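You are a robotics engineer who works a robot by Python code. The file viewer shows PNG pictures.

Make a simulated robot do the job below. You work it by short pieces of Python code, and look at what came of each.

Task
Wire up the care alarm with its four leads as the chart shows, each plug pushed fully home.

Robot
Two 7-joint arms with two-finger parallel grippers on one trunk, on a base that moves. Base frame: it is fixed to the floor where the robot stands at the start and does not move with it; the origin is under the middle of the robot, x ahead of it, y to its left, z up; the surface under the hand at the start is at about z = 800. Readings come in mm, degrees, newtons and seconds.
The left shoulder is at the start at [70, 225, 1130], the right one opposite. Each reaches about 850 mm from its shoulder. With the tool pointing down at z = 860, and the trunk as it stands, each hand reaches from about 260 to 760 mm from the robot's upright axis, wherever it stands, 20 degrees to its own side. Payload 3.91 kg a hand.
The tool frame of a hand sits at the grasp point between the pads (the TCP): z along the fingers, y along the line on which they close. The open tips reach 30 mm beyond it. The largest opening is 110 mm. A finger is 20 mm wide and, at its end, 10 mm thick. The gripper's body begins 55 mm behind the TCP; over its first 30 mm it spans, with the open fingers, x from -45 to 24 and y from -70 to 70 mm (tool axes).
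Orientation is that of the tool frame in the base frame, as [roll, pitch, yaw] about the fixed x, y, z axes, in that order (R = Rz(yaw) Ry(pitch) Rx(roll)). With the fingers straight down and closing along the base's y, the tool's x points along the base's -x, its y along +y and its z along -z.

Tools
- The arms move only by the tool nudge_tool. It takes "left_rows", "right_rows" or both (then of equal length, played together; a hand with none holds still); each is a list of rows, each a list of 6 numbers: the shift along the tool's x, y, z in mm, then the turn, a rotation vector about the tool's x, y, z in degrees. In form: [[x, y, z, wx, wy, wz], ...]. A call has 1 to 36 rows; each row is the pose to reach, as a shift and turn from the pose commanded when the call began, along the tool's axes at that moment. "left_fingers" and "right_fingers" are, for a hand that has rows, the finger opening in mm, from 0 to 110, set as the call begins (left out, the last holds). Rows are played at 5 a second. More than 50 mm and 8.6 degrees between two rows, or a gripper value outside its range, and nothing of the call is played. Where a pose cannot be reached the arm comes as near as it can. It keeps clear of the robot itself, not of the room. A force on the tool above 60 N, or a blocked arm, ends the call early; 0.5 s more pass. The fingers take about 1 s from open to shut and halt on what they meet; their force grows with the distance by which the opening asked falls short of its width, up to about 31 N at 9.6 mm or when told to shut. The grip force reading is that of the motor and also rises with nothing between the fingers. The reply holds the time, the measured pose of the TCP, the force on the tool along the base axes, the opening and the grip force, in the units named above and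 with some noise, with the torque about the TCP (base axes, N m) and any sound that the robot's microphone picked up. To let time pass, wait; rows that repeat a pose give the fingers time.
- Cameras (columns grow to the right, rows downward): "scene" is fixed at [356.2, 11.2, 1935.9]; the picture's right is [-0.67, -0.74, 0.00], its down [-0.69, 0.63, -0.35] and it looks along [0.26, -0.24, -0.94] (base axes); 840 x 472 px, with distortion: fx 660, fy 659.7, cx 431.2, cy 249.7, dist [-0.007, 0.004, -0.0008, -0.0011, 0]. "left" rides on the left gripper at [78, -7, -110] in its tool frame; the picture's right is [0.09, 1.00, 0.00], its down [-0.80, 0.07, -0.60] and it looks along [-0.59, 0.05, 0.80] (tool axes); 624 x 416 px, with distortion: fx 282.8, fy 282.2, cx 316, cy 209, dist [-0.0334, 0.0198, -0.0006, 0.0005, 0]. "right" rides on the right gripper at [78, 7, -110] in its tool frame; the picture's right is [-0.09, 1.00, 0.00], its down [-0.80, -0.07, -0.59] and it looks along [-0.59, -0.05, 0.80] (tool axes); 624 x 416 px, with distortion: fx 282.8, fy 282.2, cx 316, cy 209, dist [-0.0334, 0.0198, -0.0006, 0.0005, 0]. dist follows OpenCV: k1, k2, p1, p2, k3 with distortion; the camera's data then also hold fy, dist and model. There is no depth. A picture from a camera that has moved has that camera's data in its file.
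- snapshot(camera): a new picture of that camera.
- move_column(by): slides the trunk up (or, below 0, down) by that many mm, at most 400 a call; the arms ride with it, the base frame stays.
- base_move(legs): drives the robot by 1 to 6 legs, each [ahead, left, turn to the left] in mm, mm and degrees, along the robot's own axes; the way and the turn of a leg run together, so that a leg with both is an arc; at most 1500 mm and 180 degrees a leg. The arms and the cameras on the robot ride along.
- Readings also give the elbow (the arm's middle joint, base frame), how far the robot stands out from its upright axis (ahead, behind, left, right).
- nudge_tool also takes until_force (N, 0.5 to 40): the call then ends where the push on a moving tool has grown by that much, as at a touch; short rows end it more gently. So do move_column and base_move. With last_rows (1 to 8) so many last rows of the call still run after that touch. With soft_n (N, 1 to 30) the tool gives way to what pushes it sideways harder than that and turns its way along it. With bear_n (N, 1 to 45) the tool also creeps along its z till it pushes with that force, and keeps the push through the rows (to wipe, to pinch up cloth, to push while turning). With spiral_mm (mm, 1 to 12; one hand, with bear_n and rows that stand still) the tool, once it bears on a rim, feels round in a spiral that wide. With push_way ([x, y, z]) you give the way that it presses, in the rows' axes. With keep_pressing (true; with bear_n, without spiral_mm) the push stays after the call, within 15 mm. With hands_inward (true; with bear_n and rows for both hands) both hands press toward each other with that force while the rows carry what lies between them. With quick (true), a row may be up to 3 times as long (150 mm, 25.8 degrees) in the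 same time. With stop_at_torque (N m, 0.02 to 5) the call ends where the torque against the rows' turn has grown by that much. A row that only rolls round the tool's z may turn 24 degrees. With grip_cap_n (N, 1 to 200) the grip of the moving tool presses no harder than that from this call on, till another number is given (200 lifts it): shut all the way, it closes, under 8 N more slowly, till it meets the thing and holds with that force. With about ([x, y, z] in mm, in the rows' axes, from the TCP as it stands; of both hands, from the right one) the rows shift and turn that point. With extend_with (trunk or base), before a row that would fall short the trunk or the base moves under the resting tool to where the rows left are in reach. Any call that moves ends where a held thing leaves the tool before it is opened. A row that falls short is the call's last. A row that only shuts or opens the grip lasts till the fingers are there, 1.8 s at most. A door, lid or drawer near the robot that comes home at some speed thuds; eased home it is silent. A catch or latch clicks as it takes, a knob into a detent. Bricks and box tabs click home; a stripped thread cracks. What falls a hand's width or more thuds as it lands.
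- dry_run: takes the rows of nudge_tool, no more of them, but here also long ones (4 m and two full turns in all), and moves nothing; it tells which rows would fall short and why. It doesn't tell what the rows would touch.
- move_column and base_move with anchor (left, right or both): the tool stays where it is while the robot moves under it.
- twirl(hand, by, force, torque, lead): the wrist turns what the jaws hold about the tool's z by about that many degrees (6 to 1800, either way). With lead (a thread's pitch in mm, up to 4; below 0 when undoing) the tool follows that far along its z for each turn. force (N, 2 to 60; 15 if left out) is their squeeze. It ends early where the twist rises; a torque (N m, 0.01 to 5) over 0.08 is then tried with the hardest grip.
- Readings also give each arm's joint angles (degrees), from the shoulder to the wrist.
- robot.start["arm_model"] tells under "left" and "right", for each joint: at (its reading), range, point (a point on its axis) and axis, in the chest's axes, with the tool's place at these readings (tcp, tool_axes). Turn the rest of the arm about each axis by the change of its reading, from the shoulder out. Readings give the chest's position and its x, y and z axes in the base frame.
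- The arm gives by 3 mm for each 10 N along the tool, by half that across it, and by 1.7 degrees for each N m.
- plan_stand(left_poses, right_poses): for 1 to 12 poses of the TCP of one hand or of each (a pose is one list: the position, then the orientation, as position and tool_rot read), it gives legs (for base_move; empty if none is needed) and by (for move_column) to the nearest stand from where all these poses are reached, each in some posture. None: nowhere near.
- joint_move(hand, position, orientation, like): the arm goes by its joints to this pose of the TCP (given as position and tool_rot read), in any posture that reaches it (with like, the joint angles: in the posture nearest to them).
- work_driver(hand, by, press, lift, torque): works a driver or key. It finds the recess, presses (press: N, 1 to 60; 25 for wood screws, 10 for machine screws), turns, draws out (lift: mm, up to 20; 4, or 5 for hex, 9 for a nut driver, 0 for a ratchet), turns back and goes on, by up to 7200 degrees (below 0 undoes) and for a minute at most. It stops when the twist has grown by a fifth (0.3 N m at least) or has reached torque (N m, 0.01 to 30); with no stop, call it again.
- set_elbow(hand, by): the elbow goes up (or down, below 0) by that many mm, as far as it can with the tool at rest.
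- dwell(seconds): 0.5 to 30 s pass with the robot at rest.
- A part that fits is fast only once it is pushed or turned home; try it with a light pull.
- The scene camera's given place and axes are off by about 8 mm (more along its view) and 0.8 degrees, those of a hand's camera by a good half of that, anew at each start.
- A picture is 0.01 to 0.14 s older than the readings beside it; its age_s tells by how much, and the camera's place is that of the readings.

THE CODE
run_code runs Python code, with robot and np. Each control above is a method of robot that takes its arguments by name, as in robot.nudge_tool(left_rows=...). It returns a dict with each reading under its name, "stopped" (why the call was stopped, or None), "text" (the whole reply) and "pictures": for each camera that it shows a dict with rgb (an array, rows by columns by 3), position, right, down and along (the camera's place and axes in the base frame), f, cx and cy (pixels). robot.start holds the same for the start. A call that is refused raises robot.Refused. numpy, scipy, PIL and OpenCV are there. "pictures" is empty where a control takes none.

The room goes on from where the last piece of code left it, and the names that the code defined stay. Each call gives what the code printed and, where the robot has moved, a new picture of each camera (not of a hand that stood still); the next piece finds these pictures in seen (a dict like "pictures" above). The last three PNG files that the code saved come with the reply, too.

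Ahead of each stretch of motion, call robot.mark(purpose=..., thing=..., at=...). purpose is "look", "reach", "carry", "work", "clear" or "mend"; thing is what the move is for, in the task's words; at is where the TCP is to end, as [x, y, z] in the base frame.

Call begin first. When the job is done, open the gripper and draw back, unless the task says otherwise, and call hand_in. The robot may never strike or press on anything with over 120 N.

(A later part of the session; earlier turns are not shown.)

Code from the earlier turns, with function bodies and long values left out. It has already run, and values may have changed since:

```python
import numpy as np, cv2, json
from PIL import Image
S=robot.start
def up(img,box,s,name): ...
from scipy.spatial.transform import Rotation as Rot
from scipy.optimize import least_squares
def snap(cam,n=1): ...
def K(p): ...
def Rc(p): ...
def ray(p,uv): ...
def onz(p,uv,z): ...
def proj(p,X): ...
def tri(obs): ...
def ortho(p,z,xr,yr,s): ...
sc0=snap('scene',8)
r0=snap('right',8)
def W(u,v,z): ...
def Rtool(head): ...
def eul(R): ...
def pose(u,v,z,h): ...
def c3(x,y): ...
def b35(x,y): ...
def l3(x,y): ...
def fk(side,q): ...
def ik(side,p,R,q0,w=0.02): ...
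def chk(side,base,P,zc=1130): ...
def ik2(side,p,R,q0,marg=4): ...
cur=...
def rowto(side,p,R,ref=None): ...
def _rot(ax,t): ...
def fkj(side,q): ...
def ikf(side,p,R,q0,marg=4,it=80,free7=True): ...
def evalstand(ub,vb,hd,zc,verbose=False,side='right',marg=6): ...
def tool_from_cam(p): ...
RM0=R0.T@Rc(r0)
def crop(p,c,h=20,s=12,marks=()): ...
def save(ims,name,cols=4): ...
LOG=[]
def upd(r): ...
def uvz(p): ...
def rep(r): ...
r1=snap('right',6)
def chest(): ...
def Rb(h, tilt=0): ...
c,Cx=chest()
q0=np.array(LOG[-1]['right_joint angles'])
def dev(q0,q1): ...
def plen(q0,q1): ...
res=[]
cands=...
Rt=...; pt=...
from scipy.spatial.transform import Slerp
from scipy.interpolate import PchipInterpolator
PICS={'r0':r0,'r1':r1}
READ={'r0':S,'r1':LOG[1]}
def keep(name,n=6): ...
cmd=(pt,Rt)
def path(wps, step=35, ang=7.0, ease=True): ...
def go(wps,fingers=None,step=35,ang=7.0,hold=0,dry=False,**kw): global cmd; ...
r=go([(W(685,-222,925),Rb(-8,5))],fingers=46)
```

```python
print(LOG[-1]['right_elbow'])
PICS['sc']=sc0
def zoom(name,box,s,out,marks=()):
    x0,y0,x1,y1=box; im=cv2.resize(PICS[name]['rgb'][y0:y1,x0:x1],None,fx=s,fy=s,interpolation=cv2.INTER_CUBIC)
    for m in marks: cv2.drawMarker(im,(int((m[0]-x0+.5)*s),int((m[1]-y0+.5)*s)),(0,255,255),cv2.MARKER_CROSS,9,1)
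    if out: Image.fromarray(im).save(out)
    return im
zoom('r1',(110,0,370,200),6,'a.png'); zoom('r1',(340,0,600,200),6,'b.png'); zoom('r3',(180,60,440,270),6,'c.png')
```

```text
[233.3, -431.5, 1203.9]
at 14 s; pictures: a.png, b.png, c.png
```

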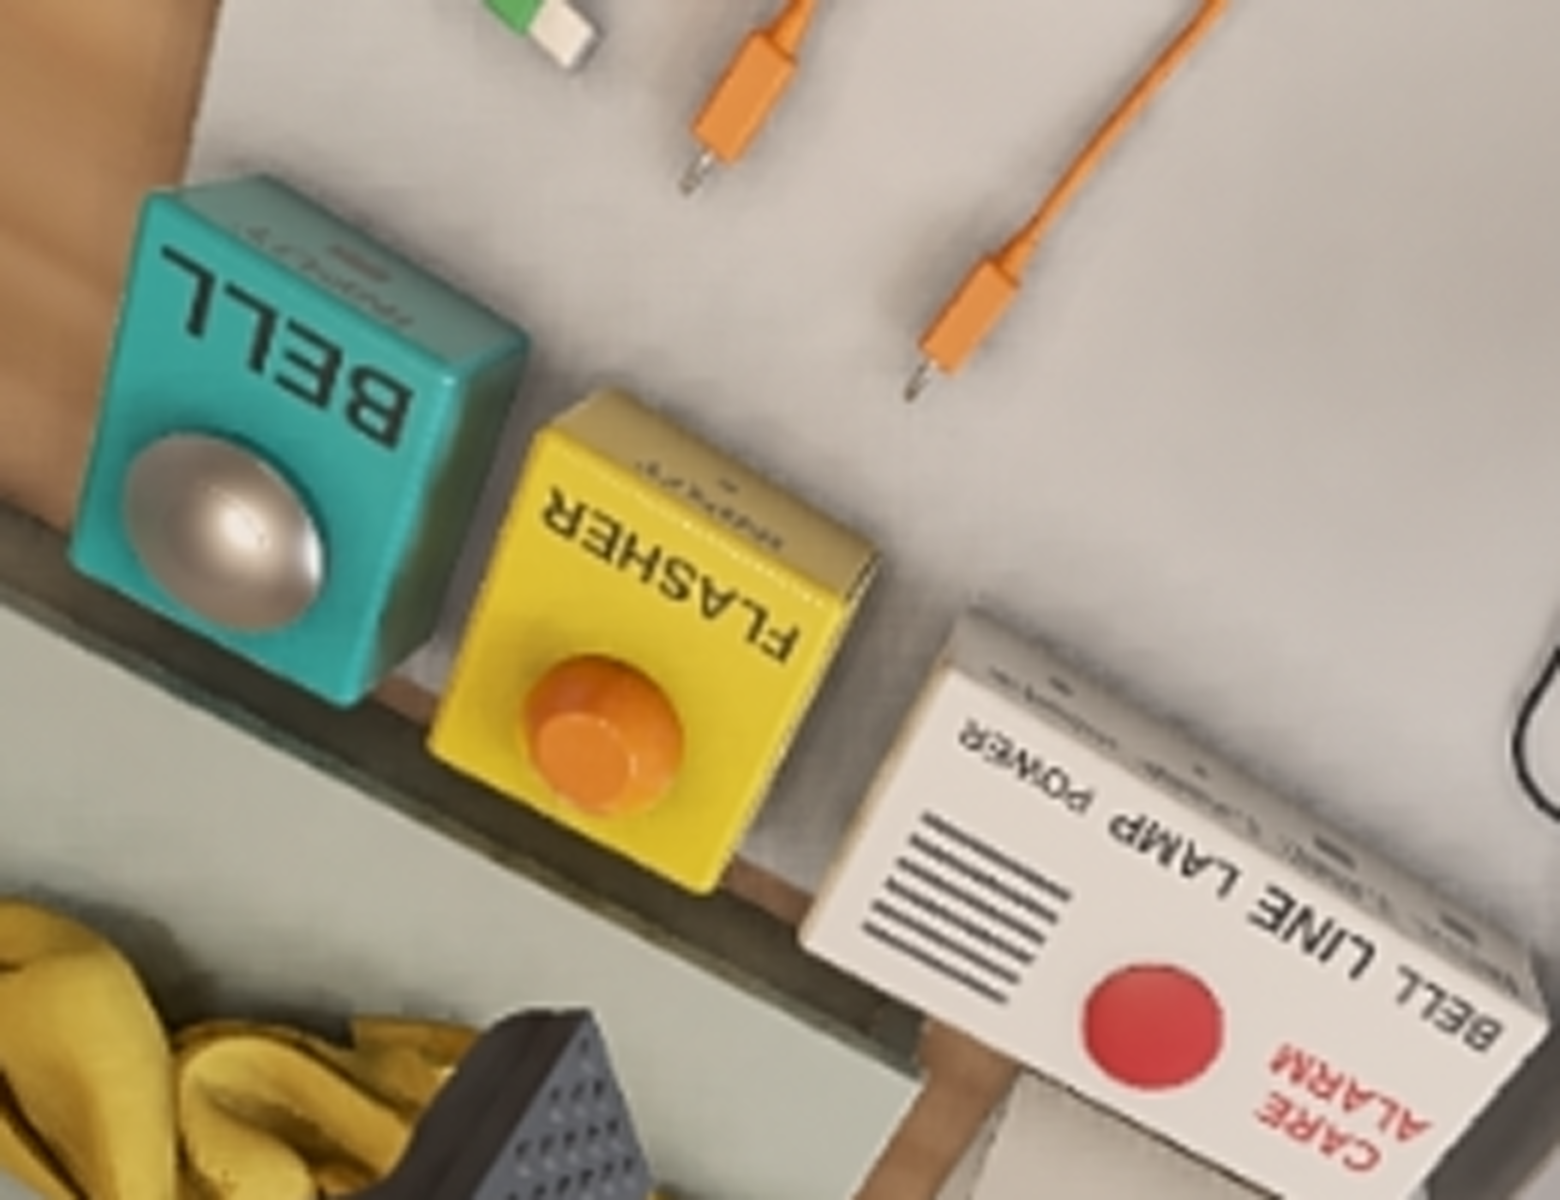

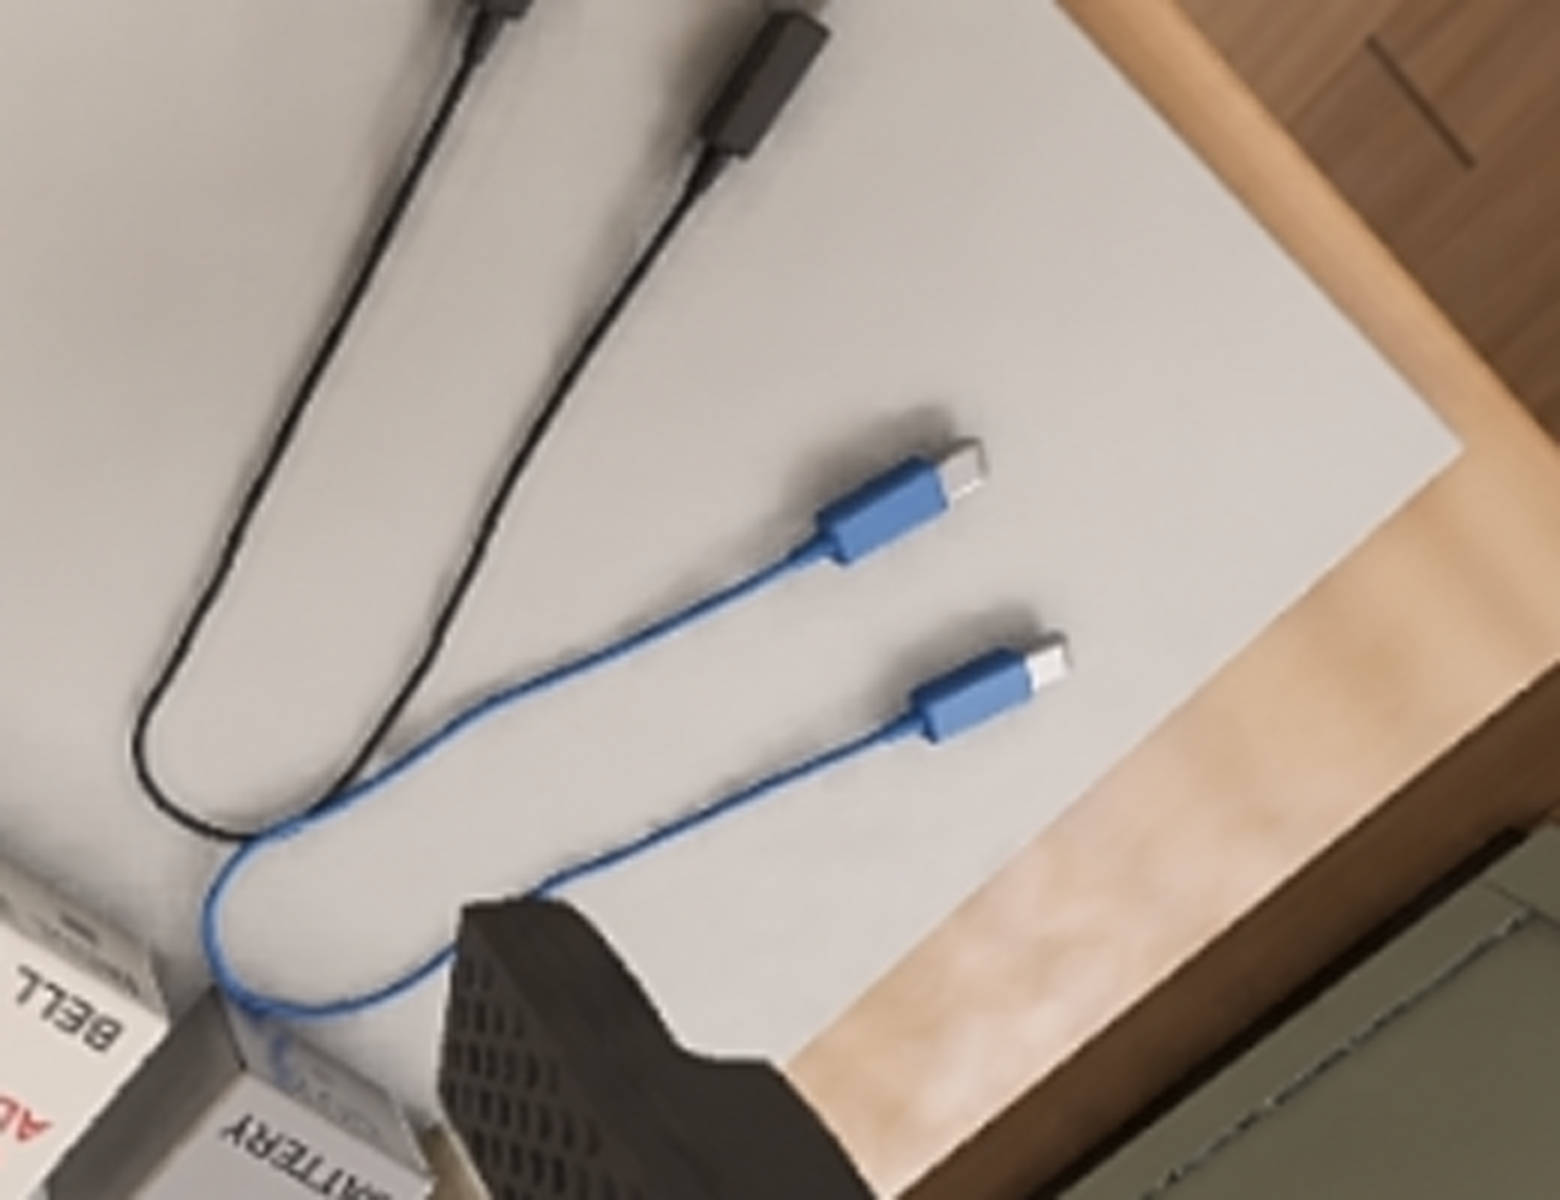

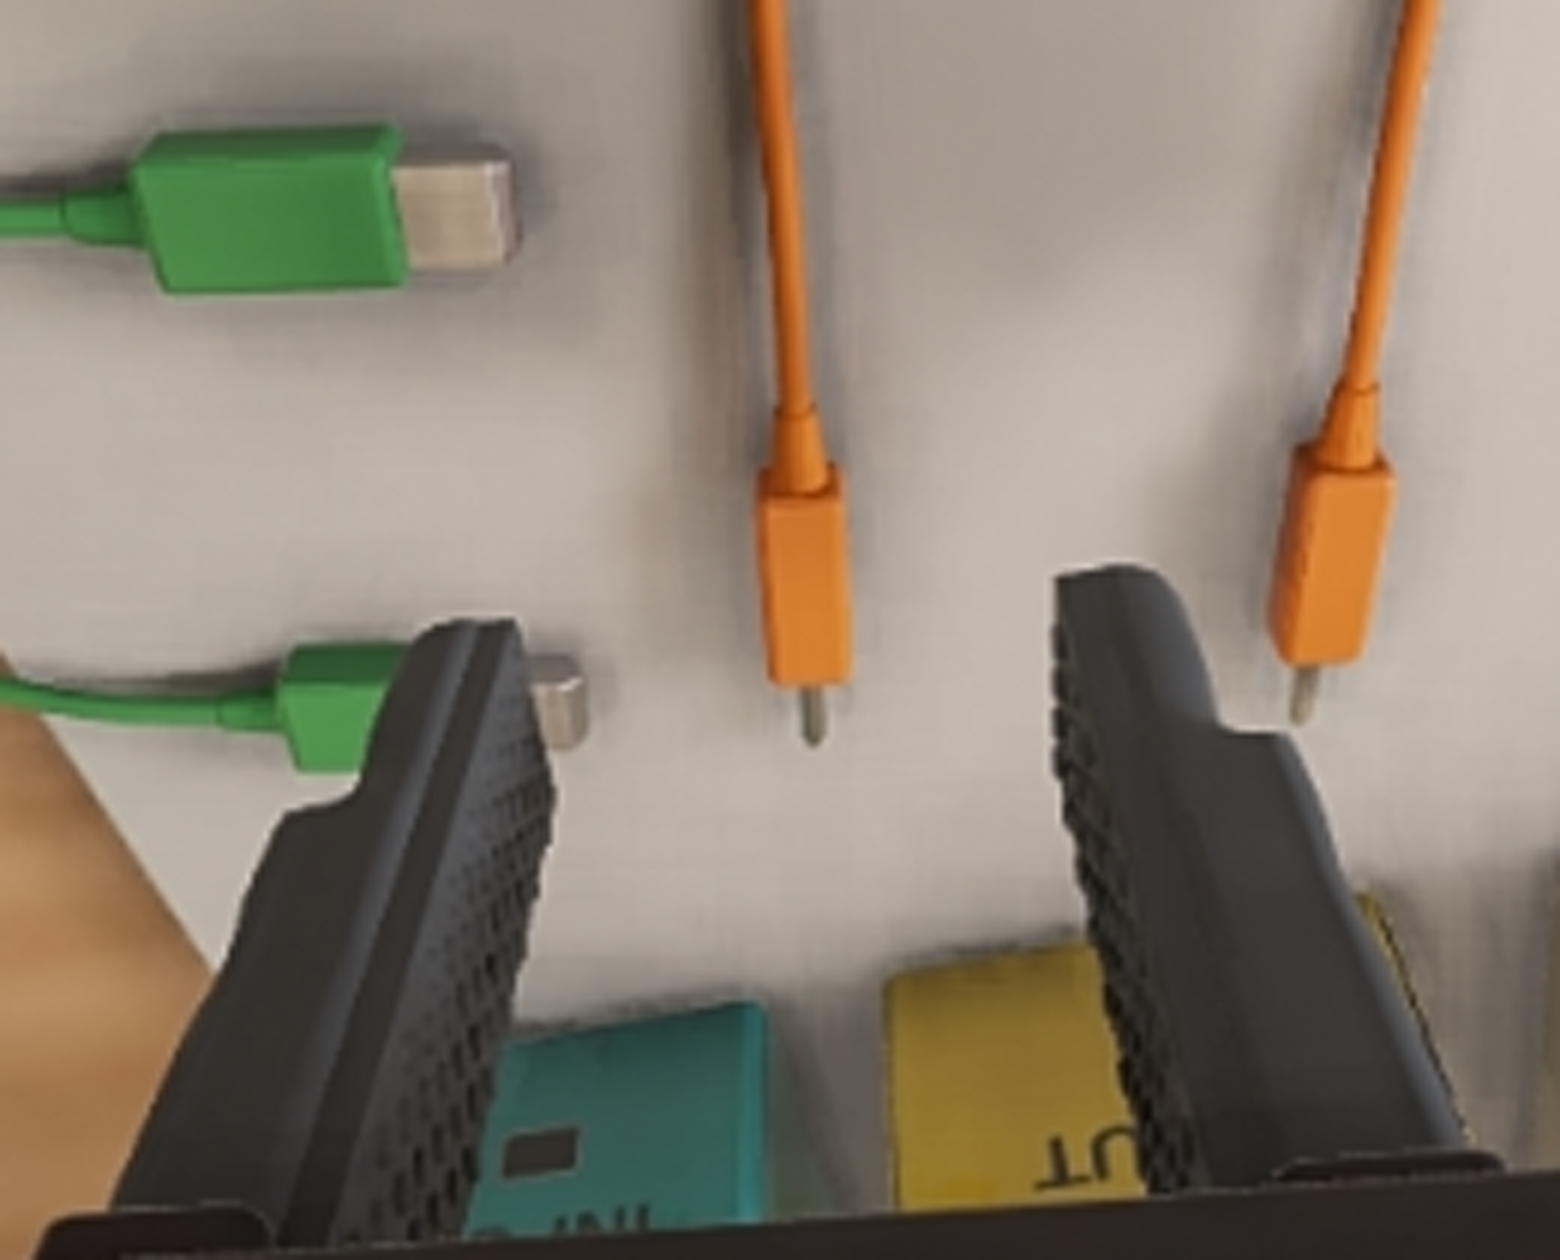

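```python
zoom('r0',(260,150,420,280),9,'a.png'); zoom('r2',(160,0,624,130),3.4,'b.png'); zoom('r3',(430,160,624,310),8,'c.png')
```

```text
at 14 s; pictures: a.png, b.png, c.png
```

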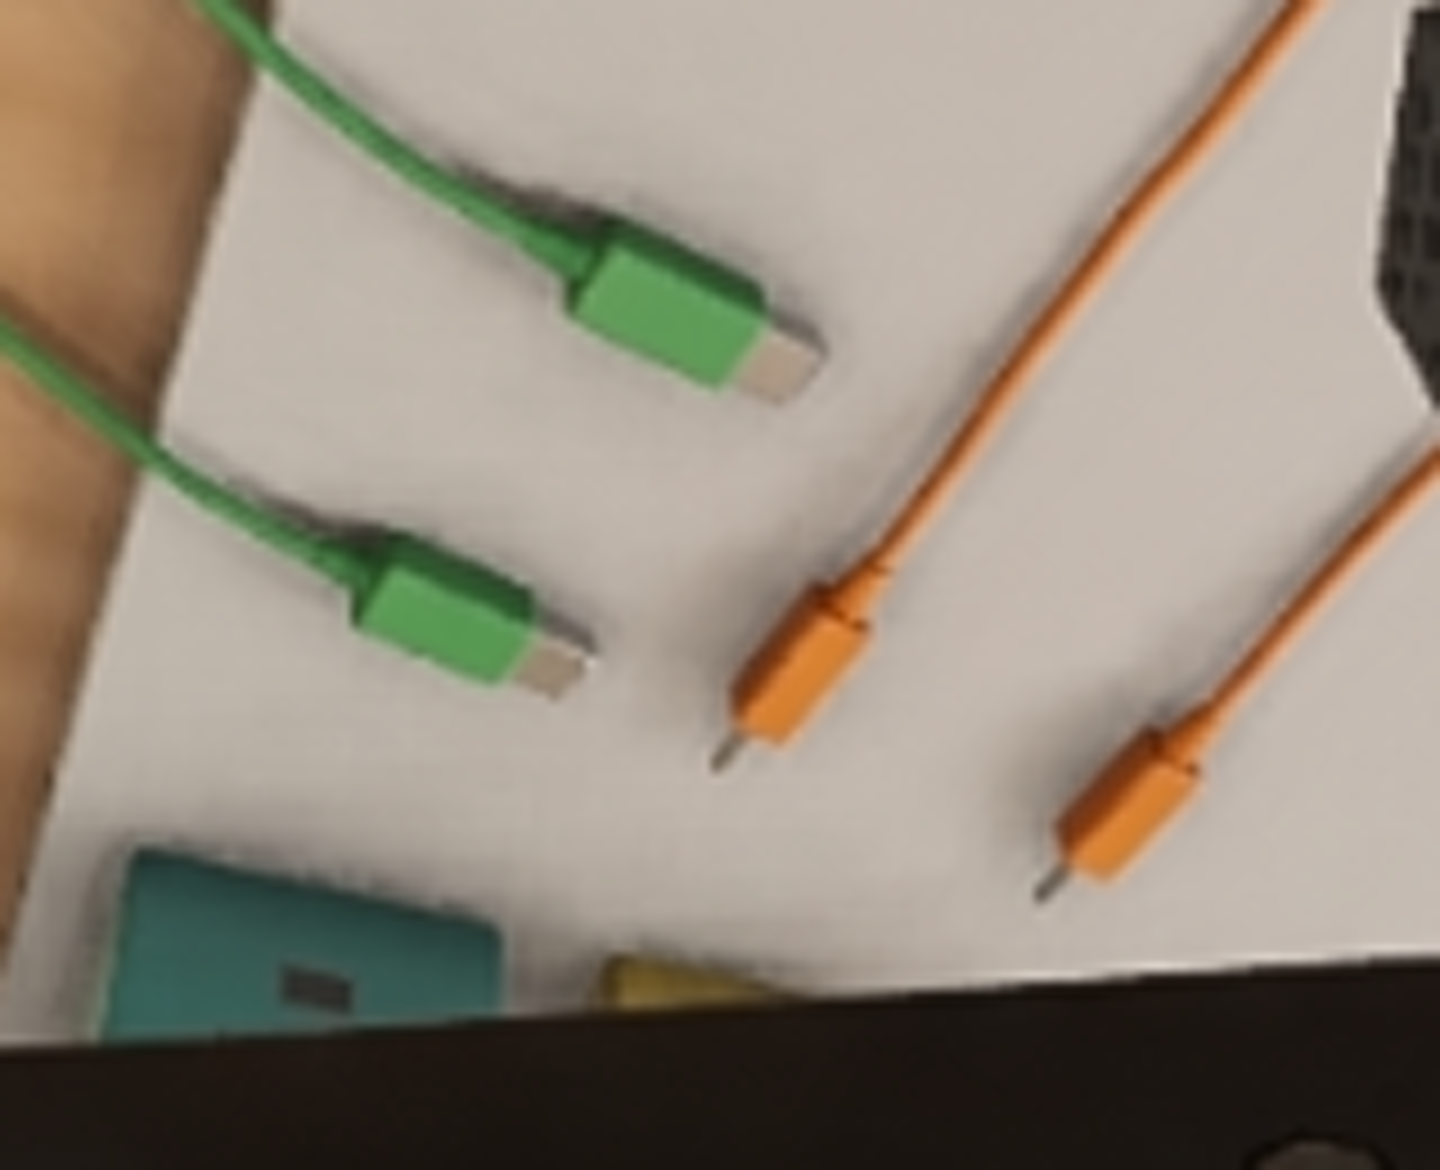

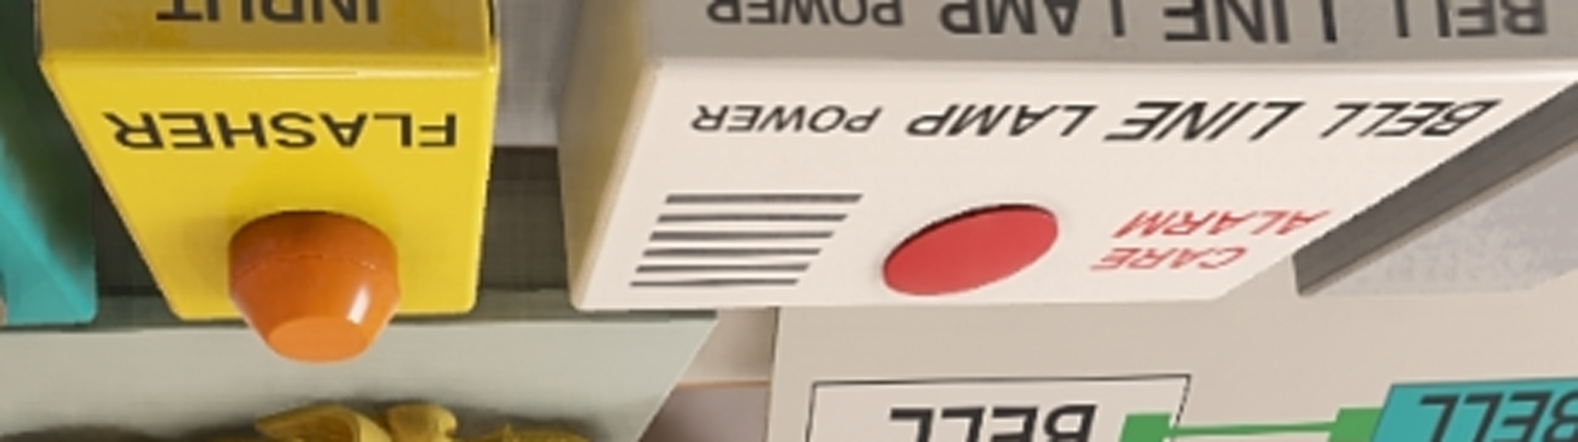

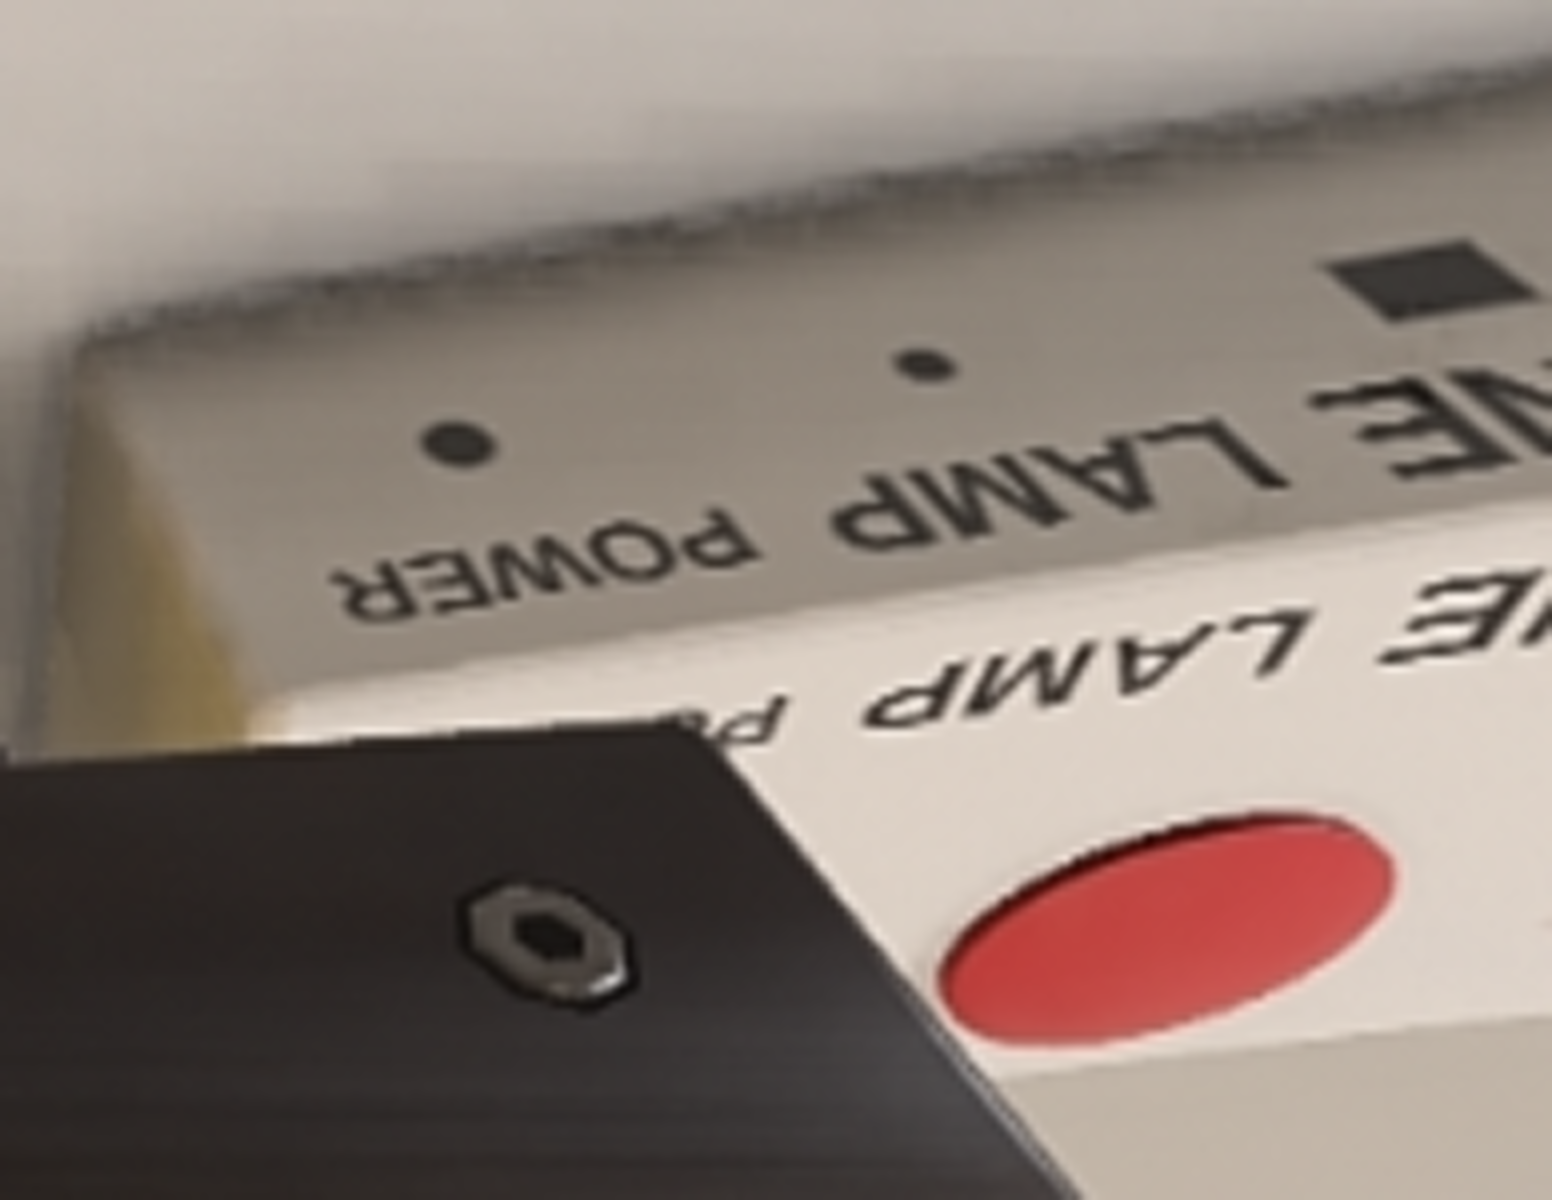

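```python
def px(box0,s): return lambda x,y:((x+.5)/s+box0[0]-.5,(y+.5)/s+box0[1]-.5)
A1=px((110,0),6);B1_=px((340,0),6);A3=px((180,60),6);A0=px((260,150),9);A2=px((160,0),3.4);B3=px((430,160),8);SA=px((230,100),4);SB=px((290,180),3.5)
OBS=[]
def ob(n,**kw):
    for k,v in kw.items(): OBS.append((n,k,np.array(v[:2],float),v[2] if len(v)>2 else (0.5 if k=='sc' else 0.35)))
ob('O2tip',r0=A0(713,772),r1=A1(685,193),r3=A3(815,746),sc=SA(1311,440))
ob('O1tip',r0=A0(1037,901),r1=A1(908,401),r3=A3(1299,723),sc=SA(1158,458))
ob('O2rel',r0=A0(878,570),r3=A3(795,412))
ob('O1rel',r0=A0(1210,715),r1=A1(1022,243),r3=A3(1360,388))
ob('sBELL',r0=A0(317,990),r1=A1(358,262),r3=A3(541,1152),sc=SA(1393,281))
ob('sFL',r1=A1(727,486),sc=SA(1193,344))
ob('sPOW',r1=A1(1062,687),r3=B3(458,444),sc=SA(984,408))
ob('sLAMP',r1=A1(1201,770),r3=B3(924,365),sc=SA(885,440))
ob('sLINE',r1=A1(1335,853),r3=B3(1428,281),sc=SA(786,471))
ob('sABELL',r1=A1(1458,930),sc=SA(684,502))
ob('sBAT',r1=B1_(325,1087),sc=SA(464,570))
ob('red',r1=A1(1153,1027),r2=A2(971,251)+(.6,),r3=B3(1168,936)+(.8,),sc=SA(788,297))
ob('gr1',r1=A1(923,817),r2=A2(668,199),sc=SA(992,286))
ob('gr2',r1=A1(1071,896),r2=A2(861,198),sc=SA(893,317))
ob('gr3',r1=A1(864,927),r2=A2(631,284),sc=SA(963,213))
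ob('gr4',r1=A1(1007,1001),r2=A2(799,282),sc=SA(864,241))
ob('lampL',r1=A1(1232,890)+(.6,),r2=A2(1088,108),r3=B3(1308,612))
ob('cornL',r1=B1_(1463,447),sc=(313.3,451.3,1.))
ob('cornR',r0=(326.3,24.3,1.),sc=SB(1354,508))
ob('K1top',r0=c3(1305,340)+(1.5,),r1=B1_(775,87)+(1.5,),sc=SB(533,672)+(1,))
ob('B2top',r1=B1_(890,521)+(1.,),sc=SB(285,650)+(1,))
ob('B1top',r1=B1_(980,705)+(1.,),sc=SB(137,655)+(1,))
ob('G2top',r0=A0(668,318)+(.6,),r3=A3(275,228)+(.6,),sc=SB(1084,228)+(1,))
FOB=[(110.1,1,-1,(207.8,167.8)),(110.1,-1,-1,(218.4,196.5)),(110.1,1,1,(416.5,150.5)),(110.1,-1,1,(412.4,181.3)),
     (46.1,1,-1,(265.25,162.9)),(46.1,1,1,(355.6,155.75)),(46.1,-1,-1,(272.1,192.1))]
ms=[(Rot.from_euler('xyz',READ[k]['right_tool_rot'],degrees=True).as_matrix().T@Rc(PICS[k])) for k in READ]
RM0=Rot.from_matrix(ms).mean().as_matrix(); TM0=np.array([77.5,7,-110.])
def withpose(p,pos,R):
    q={k:p[k] for k in ('f','fy','cx','cy','dist','rgb')}; q.update(position=pos,right=R[:,0],down=R[:,1],along=R[:,2]); return q
def rv(x): return cv2.Rodrigues(np.radians(np.array(x,float)))[0]
def corr(p,d): R=Rc(p); return withpose(p,p['position']+R@d[:3],R@rv(d[3:6]))
PT={}; EXTRA=[]
def BA(verbose=True,sp=0.3,sr=0.05):
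    global CM,CS,CP,PT,FG,CAMT,COV
    names=sorted({o[0] for o in OBS}); pics=sorted({o[1] for o in OBS}-{'sc'})
    for n in names:
        if n not in PT:
            oo=[(PICS[k],uv) for m,k,uv,s in OBS if m==n]
            PT[n]=tri(oo)[0] if len(oo)>1 else onz(*oo[0],850)
    x0=np.r_[np.zeros(15+6*len(pics)),np.concatenate([PT[n] for n in names])]
    camt=withpose(PICS['r0'],TM0,RM0)
    def un(x):
        return x[:6],x[6:12],x[12:15],{k:x[15+6*i:21+6*i] for i,k in enumerate(pics)},{n:x[15+6*len(pics)+3*i:][:3] for i,n in enumerate(names)}
    def f(x,det=False):
        cm,cs,fg,cp,P=un(x); r=[];D=[]
        for k in pics+['sc']:
            cam=corr(PICS[k],cs) if k=='sc' else corr(corr(PICS[k],cp[k]),cm)
            oo=[o for o in OBS if o[1]==k]; e=proj(cam,[P[o[0]] for o in oo])-np.array([o[2] for o in oo])
            r.append((e/np.array([[o[3]] for o in oo])).ravel()); D+=[(o[0],k,ee.round(1)) for o,ee in zip(oo,e)]
        ct=corr(camt,cm)
        e=proj(ct,[[sx*(10+fg[0]),sy*(w/2+fg[1]),30+fg[2]] for w,sx,sy,_ in FOB])-np.array([o[3] for o in FOB]); r.append(e.ravel()/.4); D+=[('fing','',ee.round(1)) for ee in e]
        r+=[cm/[3,3,3,.5,.5,.5],cs/[8,8,15,.8,.8,.8],fg/[.7,.5,.7]]+[cp[k]/[sp,sp,sp,sr,sr,sr] for k in pics]
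        for g in EXTRA: r.append(np.atleast_1d(g(P)))
        return D if det else np.concatenate(r)
    s=least_squares(f,x0,loss='soft_l1',f_scale=2,x_scale='jac',max_nfev=40)
    CM,CS,FG,CP,P=un(s.x); PT.update(P); CAMT=corr(camt,CM); COV=np.linalg.inv(s.jac.T@s.jac); sd=un(np.sqrt(np.diag(COV)))
    print('cost',round(s.cost,1),'n',len(s.fun)-len(x0),'mount',CM.round(2),'+-',sd[0].round(2),'scene',CS.round(2),'fing',FG.round(2))
    if verbose:
        for k in pics: print(k,CP[k].round(2))
        for n in names: print(n,uvz(P[n]).round(1),sd[4][n].round(1))
        print([d for d in f(s.x,True) if np.abs(d[2]).max()>.7])
def cam(k): 
    if k.startswith('sc'): return corr(PICS[k],CS)
    return corr(corr(PICS[k],CP.get(k,np.zeros(6))),CM)
BA()
```

```text
cost 27.7 n 75 mount [ 1.99 -3.52  3.28 -0.59  0.08  0.29] +- [0.38 0.49 0.59 0.11 0.12 0.08] scene [-0.38 -3.6   7.22  0.83 -0.35 -0.37] fing [-0.55  0.77 -0.01]
r0 [-0.12  0.04  0.04 -0.01 -0.03  0.01]
r1 [ 0.26  0.04  0.06 -0.01  0.08 -0.01]
r2 [-0.06  0.15 -0.02 -0.02 -0.01  0.01]
r3 [-0.09 -0.08  0.08  0.02 -0.03  0.01]
B1top [596.  245.5 828.8] [1.8 2.  4. ]
B2top [576.7 177.8 827.7] [1.6 1.8 4.1]
G2top [ 657.3 -275.3  824.9] [0.7 0.8 1.7]
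K1top [527.7  67.7 823.7] [1.4 1.6 2.8]
O1rel [ 710.  -151.9  819. ] [0.9 0.5 1.4]
O1tip [ 761.5 -161.7  819.7] [1.  0.5 1.2]
O2rel [ 695.5 -222.6  821.5] [0.8 0.6 1.5]
O2tip [ 748.1 -232.3  820.7] [0.8 0.7 1.2]
cornL [474.1 306.9 814.8] [1.3 2.4 3.1]
cornR [ 479.4 -348.2  810.8] [0.9 1.1 3.9]
gr1 [ 842.8 -106.1  875.6] [1.1 0.5 0.9]
gr2 [841.3 -58.8 876.1] [1.2 0.5 0.9]
gr3 [ 882.7 -106.   875.7] [1.2 0.6 0.9]
gr4 [881.6 -58.1 876.2] [1.3 0.6 0.9]
lampL [814.6 -18.3 871.9] [1.7 0.7 1.1]
red [865.1 -16.3 876.7] [1.2 0.6 0.9]
sABELL [799.5  54.8 843.6] [1.6 0.8 2.8]
sBAT [798.5 157.6 847.6] [1.8 1.1 2.7]
sBELL [ 801.5 -291.3  843.9] [0.8 0.8 1. ]
sFL [ 802.3 -192.3  839.9] [1.7 1.8 5.6]
sLAMP [799.8 -41.4 843.4] [1.1 0.5 1. ]
sLINE [799.8   6.7 843.1] [1.1 0.6 1. ]
sPOW [800.5 -88.9 843.1] [1.1 0.5 1. ]
[('K1top', 'r0', array([0.4, 0.9])), ('O1rel', 'r1', array([ 0.9, -0.1])), ('lampL', 'r1', array([ 1.1, -0.2])), ('K1top', 'r1', array([-1.2,  0.4])), ('K1top', 'sc', array([0.3, 0.9]))]
at 14 s; pictures: none, as the robot has not moved
```

```python
c3_=cam('r3')
for n,xy,z in [('rearL',(762,498),826.5),('rearR',(846,495),826.5),('frontL',(772,685),826.5),('frontR',(850,683),826.5),('rearbotL',(762,467),815),('rearbotR',(838,464),815),
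   ('O1 rearL',(1311,473),826.5),('O1 rearR',(1396,472),826.5),('O1 frontL',(1283,664),826.5),('O1 frontR',(1360,660),826.5)]:
    print(n,uvz(onz(c3_,A3(*xy),z)).round(1))
def dry(wps):
    rows=[rowto('right',p,R,cmd) for p,R in wps]; print(robot.dry_run(right_rows=rows)['text'])
seq=[(W(715,-226,846),Rb(-10.5)),(W(730,-210,880),Rb(-5)),(W(780,-192,868),Rb(0)),(W(730,-160,900),Rb(-10)),(W(730,-156,846),Rb(-10.5)),(W(740,-100,880),Rb(0)),(W(780,-41,868),Rb(0))]
dry(seq)
dry(seq+[(W(740,50,900),Rb(0)),(W(780,160,868),Rb(0)),(W(780,260,868),Rb(0))])
```

```text
rearL [ 703.6 -229.   826.5]
rearR [ 705.7 -218.4  826.5]
frontL [ 732.2 -234.8  826.5]
frontR [ 734.4 -224.2  826.5]
rearbotL [ 705.2 -229.5  815. ]
rearbotR [ 707.2 -219.5  815. ]
O1 rearL [ 716.3 -160.   826.5]
O1 rearR [ 718.7 -149.3  826.5]
O1 frontL [ 745.3 -164.9  826.5]
O1 frontR [ 747.1 -154.4  826.5]
every row is in reach
every row is in reach
at 14 s; pictures: scene
```

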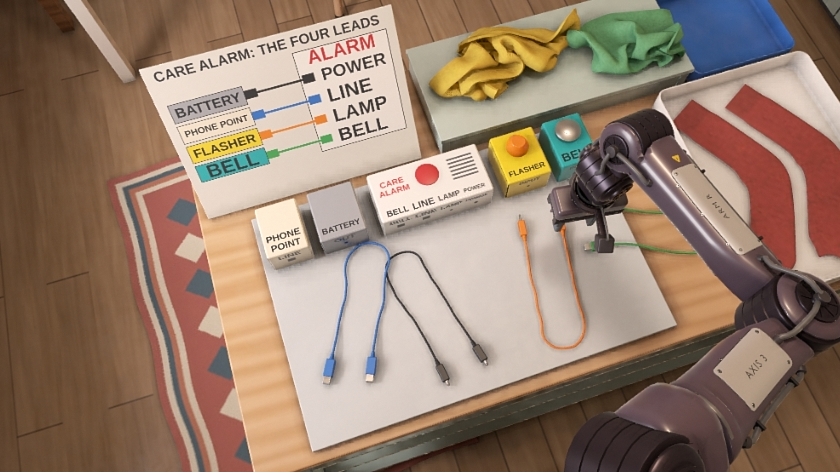

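```python
def hd(h): return np.array([np.cos(np.radians(h)),np.sin(np.radians(h)),0])
g=np.array([719,-226.6,0])-2.0*hd(-11)
robot.mark(purpose='reach',thing='orange lead, plug for the flasher',at=[float(x) for x in W(g[0],g[1],846.5)])
r=go([(W(g[0]-3,g[1],885),Rb(-11)),(W(g[0],g[1],862),Rb(-11))],fingers=32,step=25)
keep('r4'); zoom('r4',(190,80,450,270),6,'a.png')
```

```text
t 15.0 stop None uvz [ 718.7 -225.7  860.8] rot [-179.8, -0.1, 145.7] F(uvz) [ 0.  -0.1  0.5] M [-0.01, 0.03, -0.01] w 32.3 g 0.0 q [-34.8, 77.9, 14.2, 70.9, -66.8, -2.8, 114.2]
    {"right joints allow a turn about the tool's z of": [70.0, -290.0]}
   meas-cmd [ 1.7  0.5 -1.2] [ 0.2  0.1 -0. ]
r4 mount [  77.34    5.7  -110.59] [-0.02 -0.01 -0.05]
at 15 s; pictures: scene, right, a.png
```

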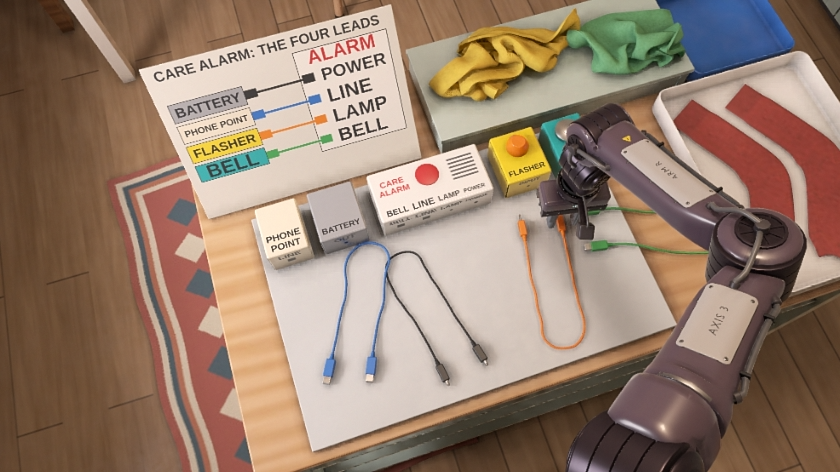

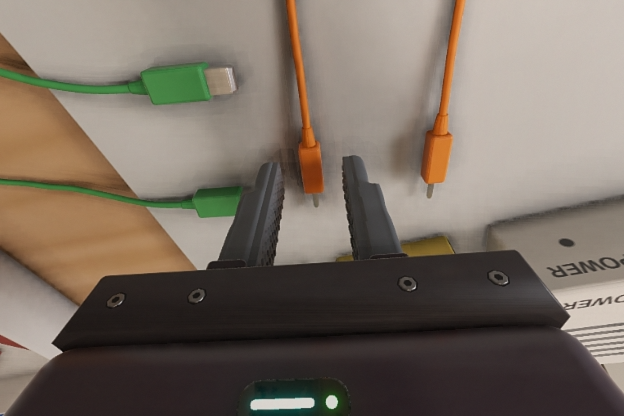

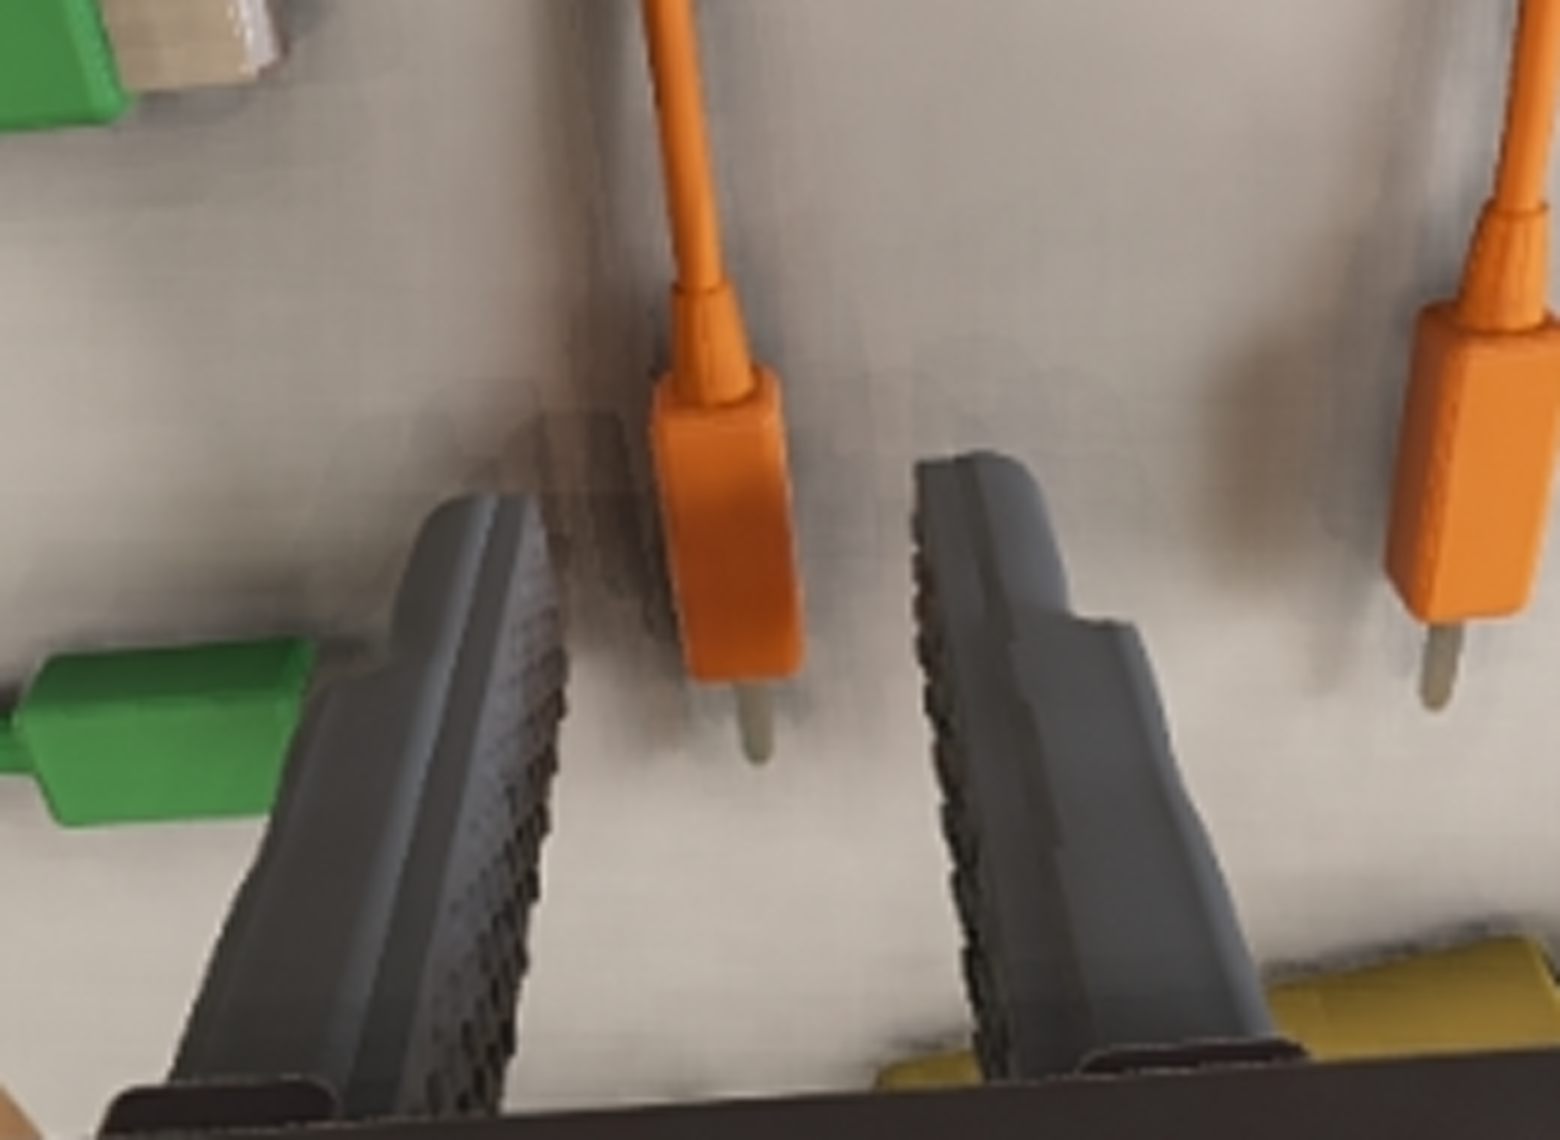

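```python
A4=px((190,80),6)
def blob(name,c,h=8,thr=None):
    g=PICS[name]['rgb'].astype(float).sum(2); x0=int(round(c[0]))-h;y0=int(round(c[1]))-h
    w=g[y0:y0+2*h+1,x0:x0+2*h+1]; bg=np.median(np.r_[w[0],w[-1],w[:,0],w[:,-1]]); lo=w[h-2:h+3,h-2:h+3].min()
    a=np.clip((bg-w)/(bg-lo),0,1); n,lab=cv2.connectedComponents((a>.5).astype(np.uint8))
    yy,xx=np.mgrid[:2*h+1,:2*h+1]; l=min(range(1,n),key=lambda l:np.hypot(xx[lab==l]-h,yy[lab==l]-h).min())
    m=cv2.dilate((lab==l).astype(np.uint8),np.ones((3,3)))>0; a=np.clip((a-.15)/.7,0,1)*m
    return (x0+(a*xx).sum()/a.sum(),y0+(a*yy).sum()/a.sum())
b4=blob('r4',(566,242),12); print(b4,blob('r3',B3(458,444)),B3(458,444),blob('r3',B3(924,365)),B3(924,365))
ob('sPOW',r4=b4+(.25,)); ob('O2tip',r4=A4(759,766)); ob('O1tip',r4=A4(1434,712)); ob('O2rel',r4=A4(699,290)); ob('O1rel',r4=A4(1517,209))
FOB+=[(32.1,1,-1,A4(530,495)),(32.1,1,1,A4(918,463)),(32.1,-1,-1,A4(568,665))]
ob('O2f',r3=A3(811,684),r4=A4(746,680)); ob('O2r',r3=A3(804,497),r4=A4(717,412));ob('O1f',r3=A3(1321,662),r4=A4(1473,618))
BA()
def tcp(k):
    p=corr(PICS[k],CP.get(k,np.zeros(6))); Rt=Rc(p)@RM0.T; return p['position']-Rt@TM0,Rt
for k in READ: print(k,uvz(tcp(k)[0]).round(1),uvz(np.array(READ[k]['right_position'])).round(1))
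```

```text
(np.float64(566.0978773861796), np.float64(242.21078212684026)) (np.float64(486.78420957673296), np.float64(215.07268069137228)) (486.8125, 215.0625) (np.float64(545.1356302348287), np.float64(205.22907353167875)) (545.0625, 205.1875)
cost 36.6 n 94 mount [ 2.25 -3.54  2.9  -0.59 -0.01  0.25] +- [0.33 0.43 0.54 0.09 0.11 0.07] scene [-1.05 -3.55  6.91  0.83 -0.3  -0.41] fing [-0.59  0.98  0.21]
r0 [-0.13  0.05  0.03 -0.01 -0.03  0.01]
r1 [ 0.33  0.    0.05  0.    0.11 -0.01]
r2 [-0.15  0.18  0.02 -0.02 -0.02  0.  ]
r3 [-0.33  0.05  0.07 -0.   -0.05 -0.01]
r4 [ 0.3  -0.16  0.02  0.02  0.02  0.02]
B1top [595.8 245.1 828.4] [1.7 2.  4. ]
B2top [576.4 177.4 827.5] [1.5 1.8 4. ]
G2top [ 657.1 -275.8  825.2] [0.6 0.8 1.6]
K1top [527.5  67.2 823.4] [1.4 1.6 2.7]
O1f [ 744.9 -160.4  828.1] [2.8 0.4 3.6]
O1rel [ 709.5 -152.4  819.1] [0.8 0.3 1.3]
O1tip [ 761.5 -162.3  820. ] [0.8 0.4 1.1]
O2f [ 735.4 -230.5  823.5] [3.9 3.1 7.4]
O2r [ 706.6 -224.7  823.1] [1.6 1.3 4.1]
O2rel [ 695.7 -223.1  821.2] [0.6 0.5 1.3]
O2tip [ 747.9 -232.8  821. ] [0.7 0.6 1.1]
cornL [473.9 306.5 814.3] [1.2 2.4 3. ]
cornR [ 479.2 -348.6  811.6] [0.9 1.1 3.9]
gr1 [ 842.7 -106.5  875.4] [1.  0.5 0.9]
gr2 [841.2 -59.1 876. ] [1.1 0.4 0.8]
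gr3 [ 882.7 -106.4  875.5] [1.1 0.5 0.9]
gr4 [881.5 -58.4 876.1] [1.1 0.5 0.9]
lampL [814.4 -18.7 871.8] [1.6 0.6 1.1]
red [865.  -16.7 876.5] [1.1 0.6 0.9]
sABELL [799.3  54.4 843.4] [1.5 0.8 2.7]
sBAT [798.3 157.2 847.4] [1.7 1.1 2.7]
sBELL [ 801.4 -291.8  844.3] [0.7 0.7 1. ]
sFL [ 802.2 -192.9  839.9] [1.7 1.8 5.6]
sLAMP [799.7 -41.9 843.3] [1.  0.5 1. ]
sLINE [799.7   6.3 843. ] [1.  0.6 1. ]
sPOW [800.2 -89.3 843.2] [0.9 0.4 0.8]
[('K1top', 'r0', array([0.5, 0.8])), ('O1rel', 'r1', array([ 1. , -0.3])), ('lampL', 'r1', array([ 1.1, -0.2])), ('K1top', 'r1', array([-1.4,  0.5])), ('K1top', 'sc', array([0.3, 0.9]))]
r0 [ 537.8 -343.9 1059.3] [ 536.8 -344.5 1058.7]
r1 [ 704.2  -94.3 1228.7] [ 703.6  -93.5 1229.7]
r2 [ 761.6 -159.6  997.7] [ 761.1 -159.4  998.2]
r3 [ 685.1 -220.8  924.2] [ 684.3 -220.3  924. ]
r4 [ 718.6 -226.6  861.3] [ 718.7 -225.7  860.8]
at 15 s; pictures: none, as the robot has not moved
```

```python
def sync(k):
    global cmd
    cmd=tcp(k)
def grip(w,**kw):
    r=upd(robot.nudge_tool(right_rows=[[0,0,0,0,0,0]],right_fingers=w,**kw)); rep(r); return r
sync('r4')
r=go([(W(717.3,-226.7,846.5),Rb(-11))],step=6,until_force=4)
if r and not r['stopped']:
    grip(0); keep('r5'); zoom('r5',(240,110,390,260),8,'a.png'); print(uvz(tcp('r5')[0]))
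```

```text
t 16.7 stop None uvz [ 714.6 -225.9  848.1] rot [179.7, -0.2, 145.7] F(uvz) [ 0.1  0.8 -0.4] M [0.04, 0.0, 0.01] w 32.3 g 0.0 q [-31.6, 77.3, 9.3, 69.9, -64.8, -2.3, 113.8]
    {"right joints allow a turn about the tool's z of": [70.0, -290.0]}
   meas-cmd [-2.7  0.8  1.6] [-0.3  0.2  0. ]
t 17.7 stop None uvz [ 714.3 -226.2  847.7] rot [179.7, -0.3, 145.7] F(uvz) [-0.3  0.2  0.6] M [-0.03, -0.03, 0.04] w 10.9 g 31.1 q [-31.3, 77.3, 9.0, 69.7, -64.8, -2.2, 113.8]
    {'left_mean force': [-0.08, -0.08, 0.16], 'right_mean force': [-0.01, -0.14, -0.16], "right joints allow a turn about the tool's z of": [70.0, -290.0]}
r5 mount [  76.62    7.89 -108.96] [-0.01 -0.07  0.04]
[ 715.47849858 -225.55333639  846.75517163]
at 18 s; pictures: scene, right, a.png
```

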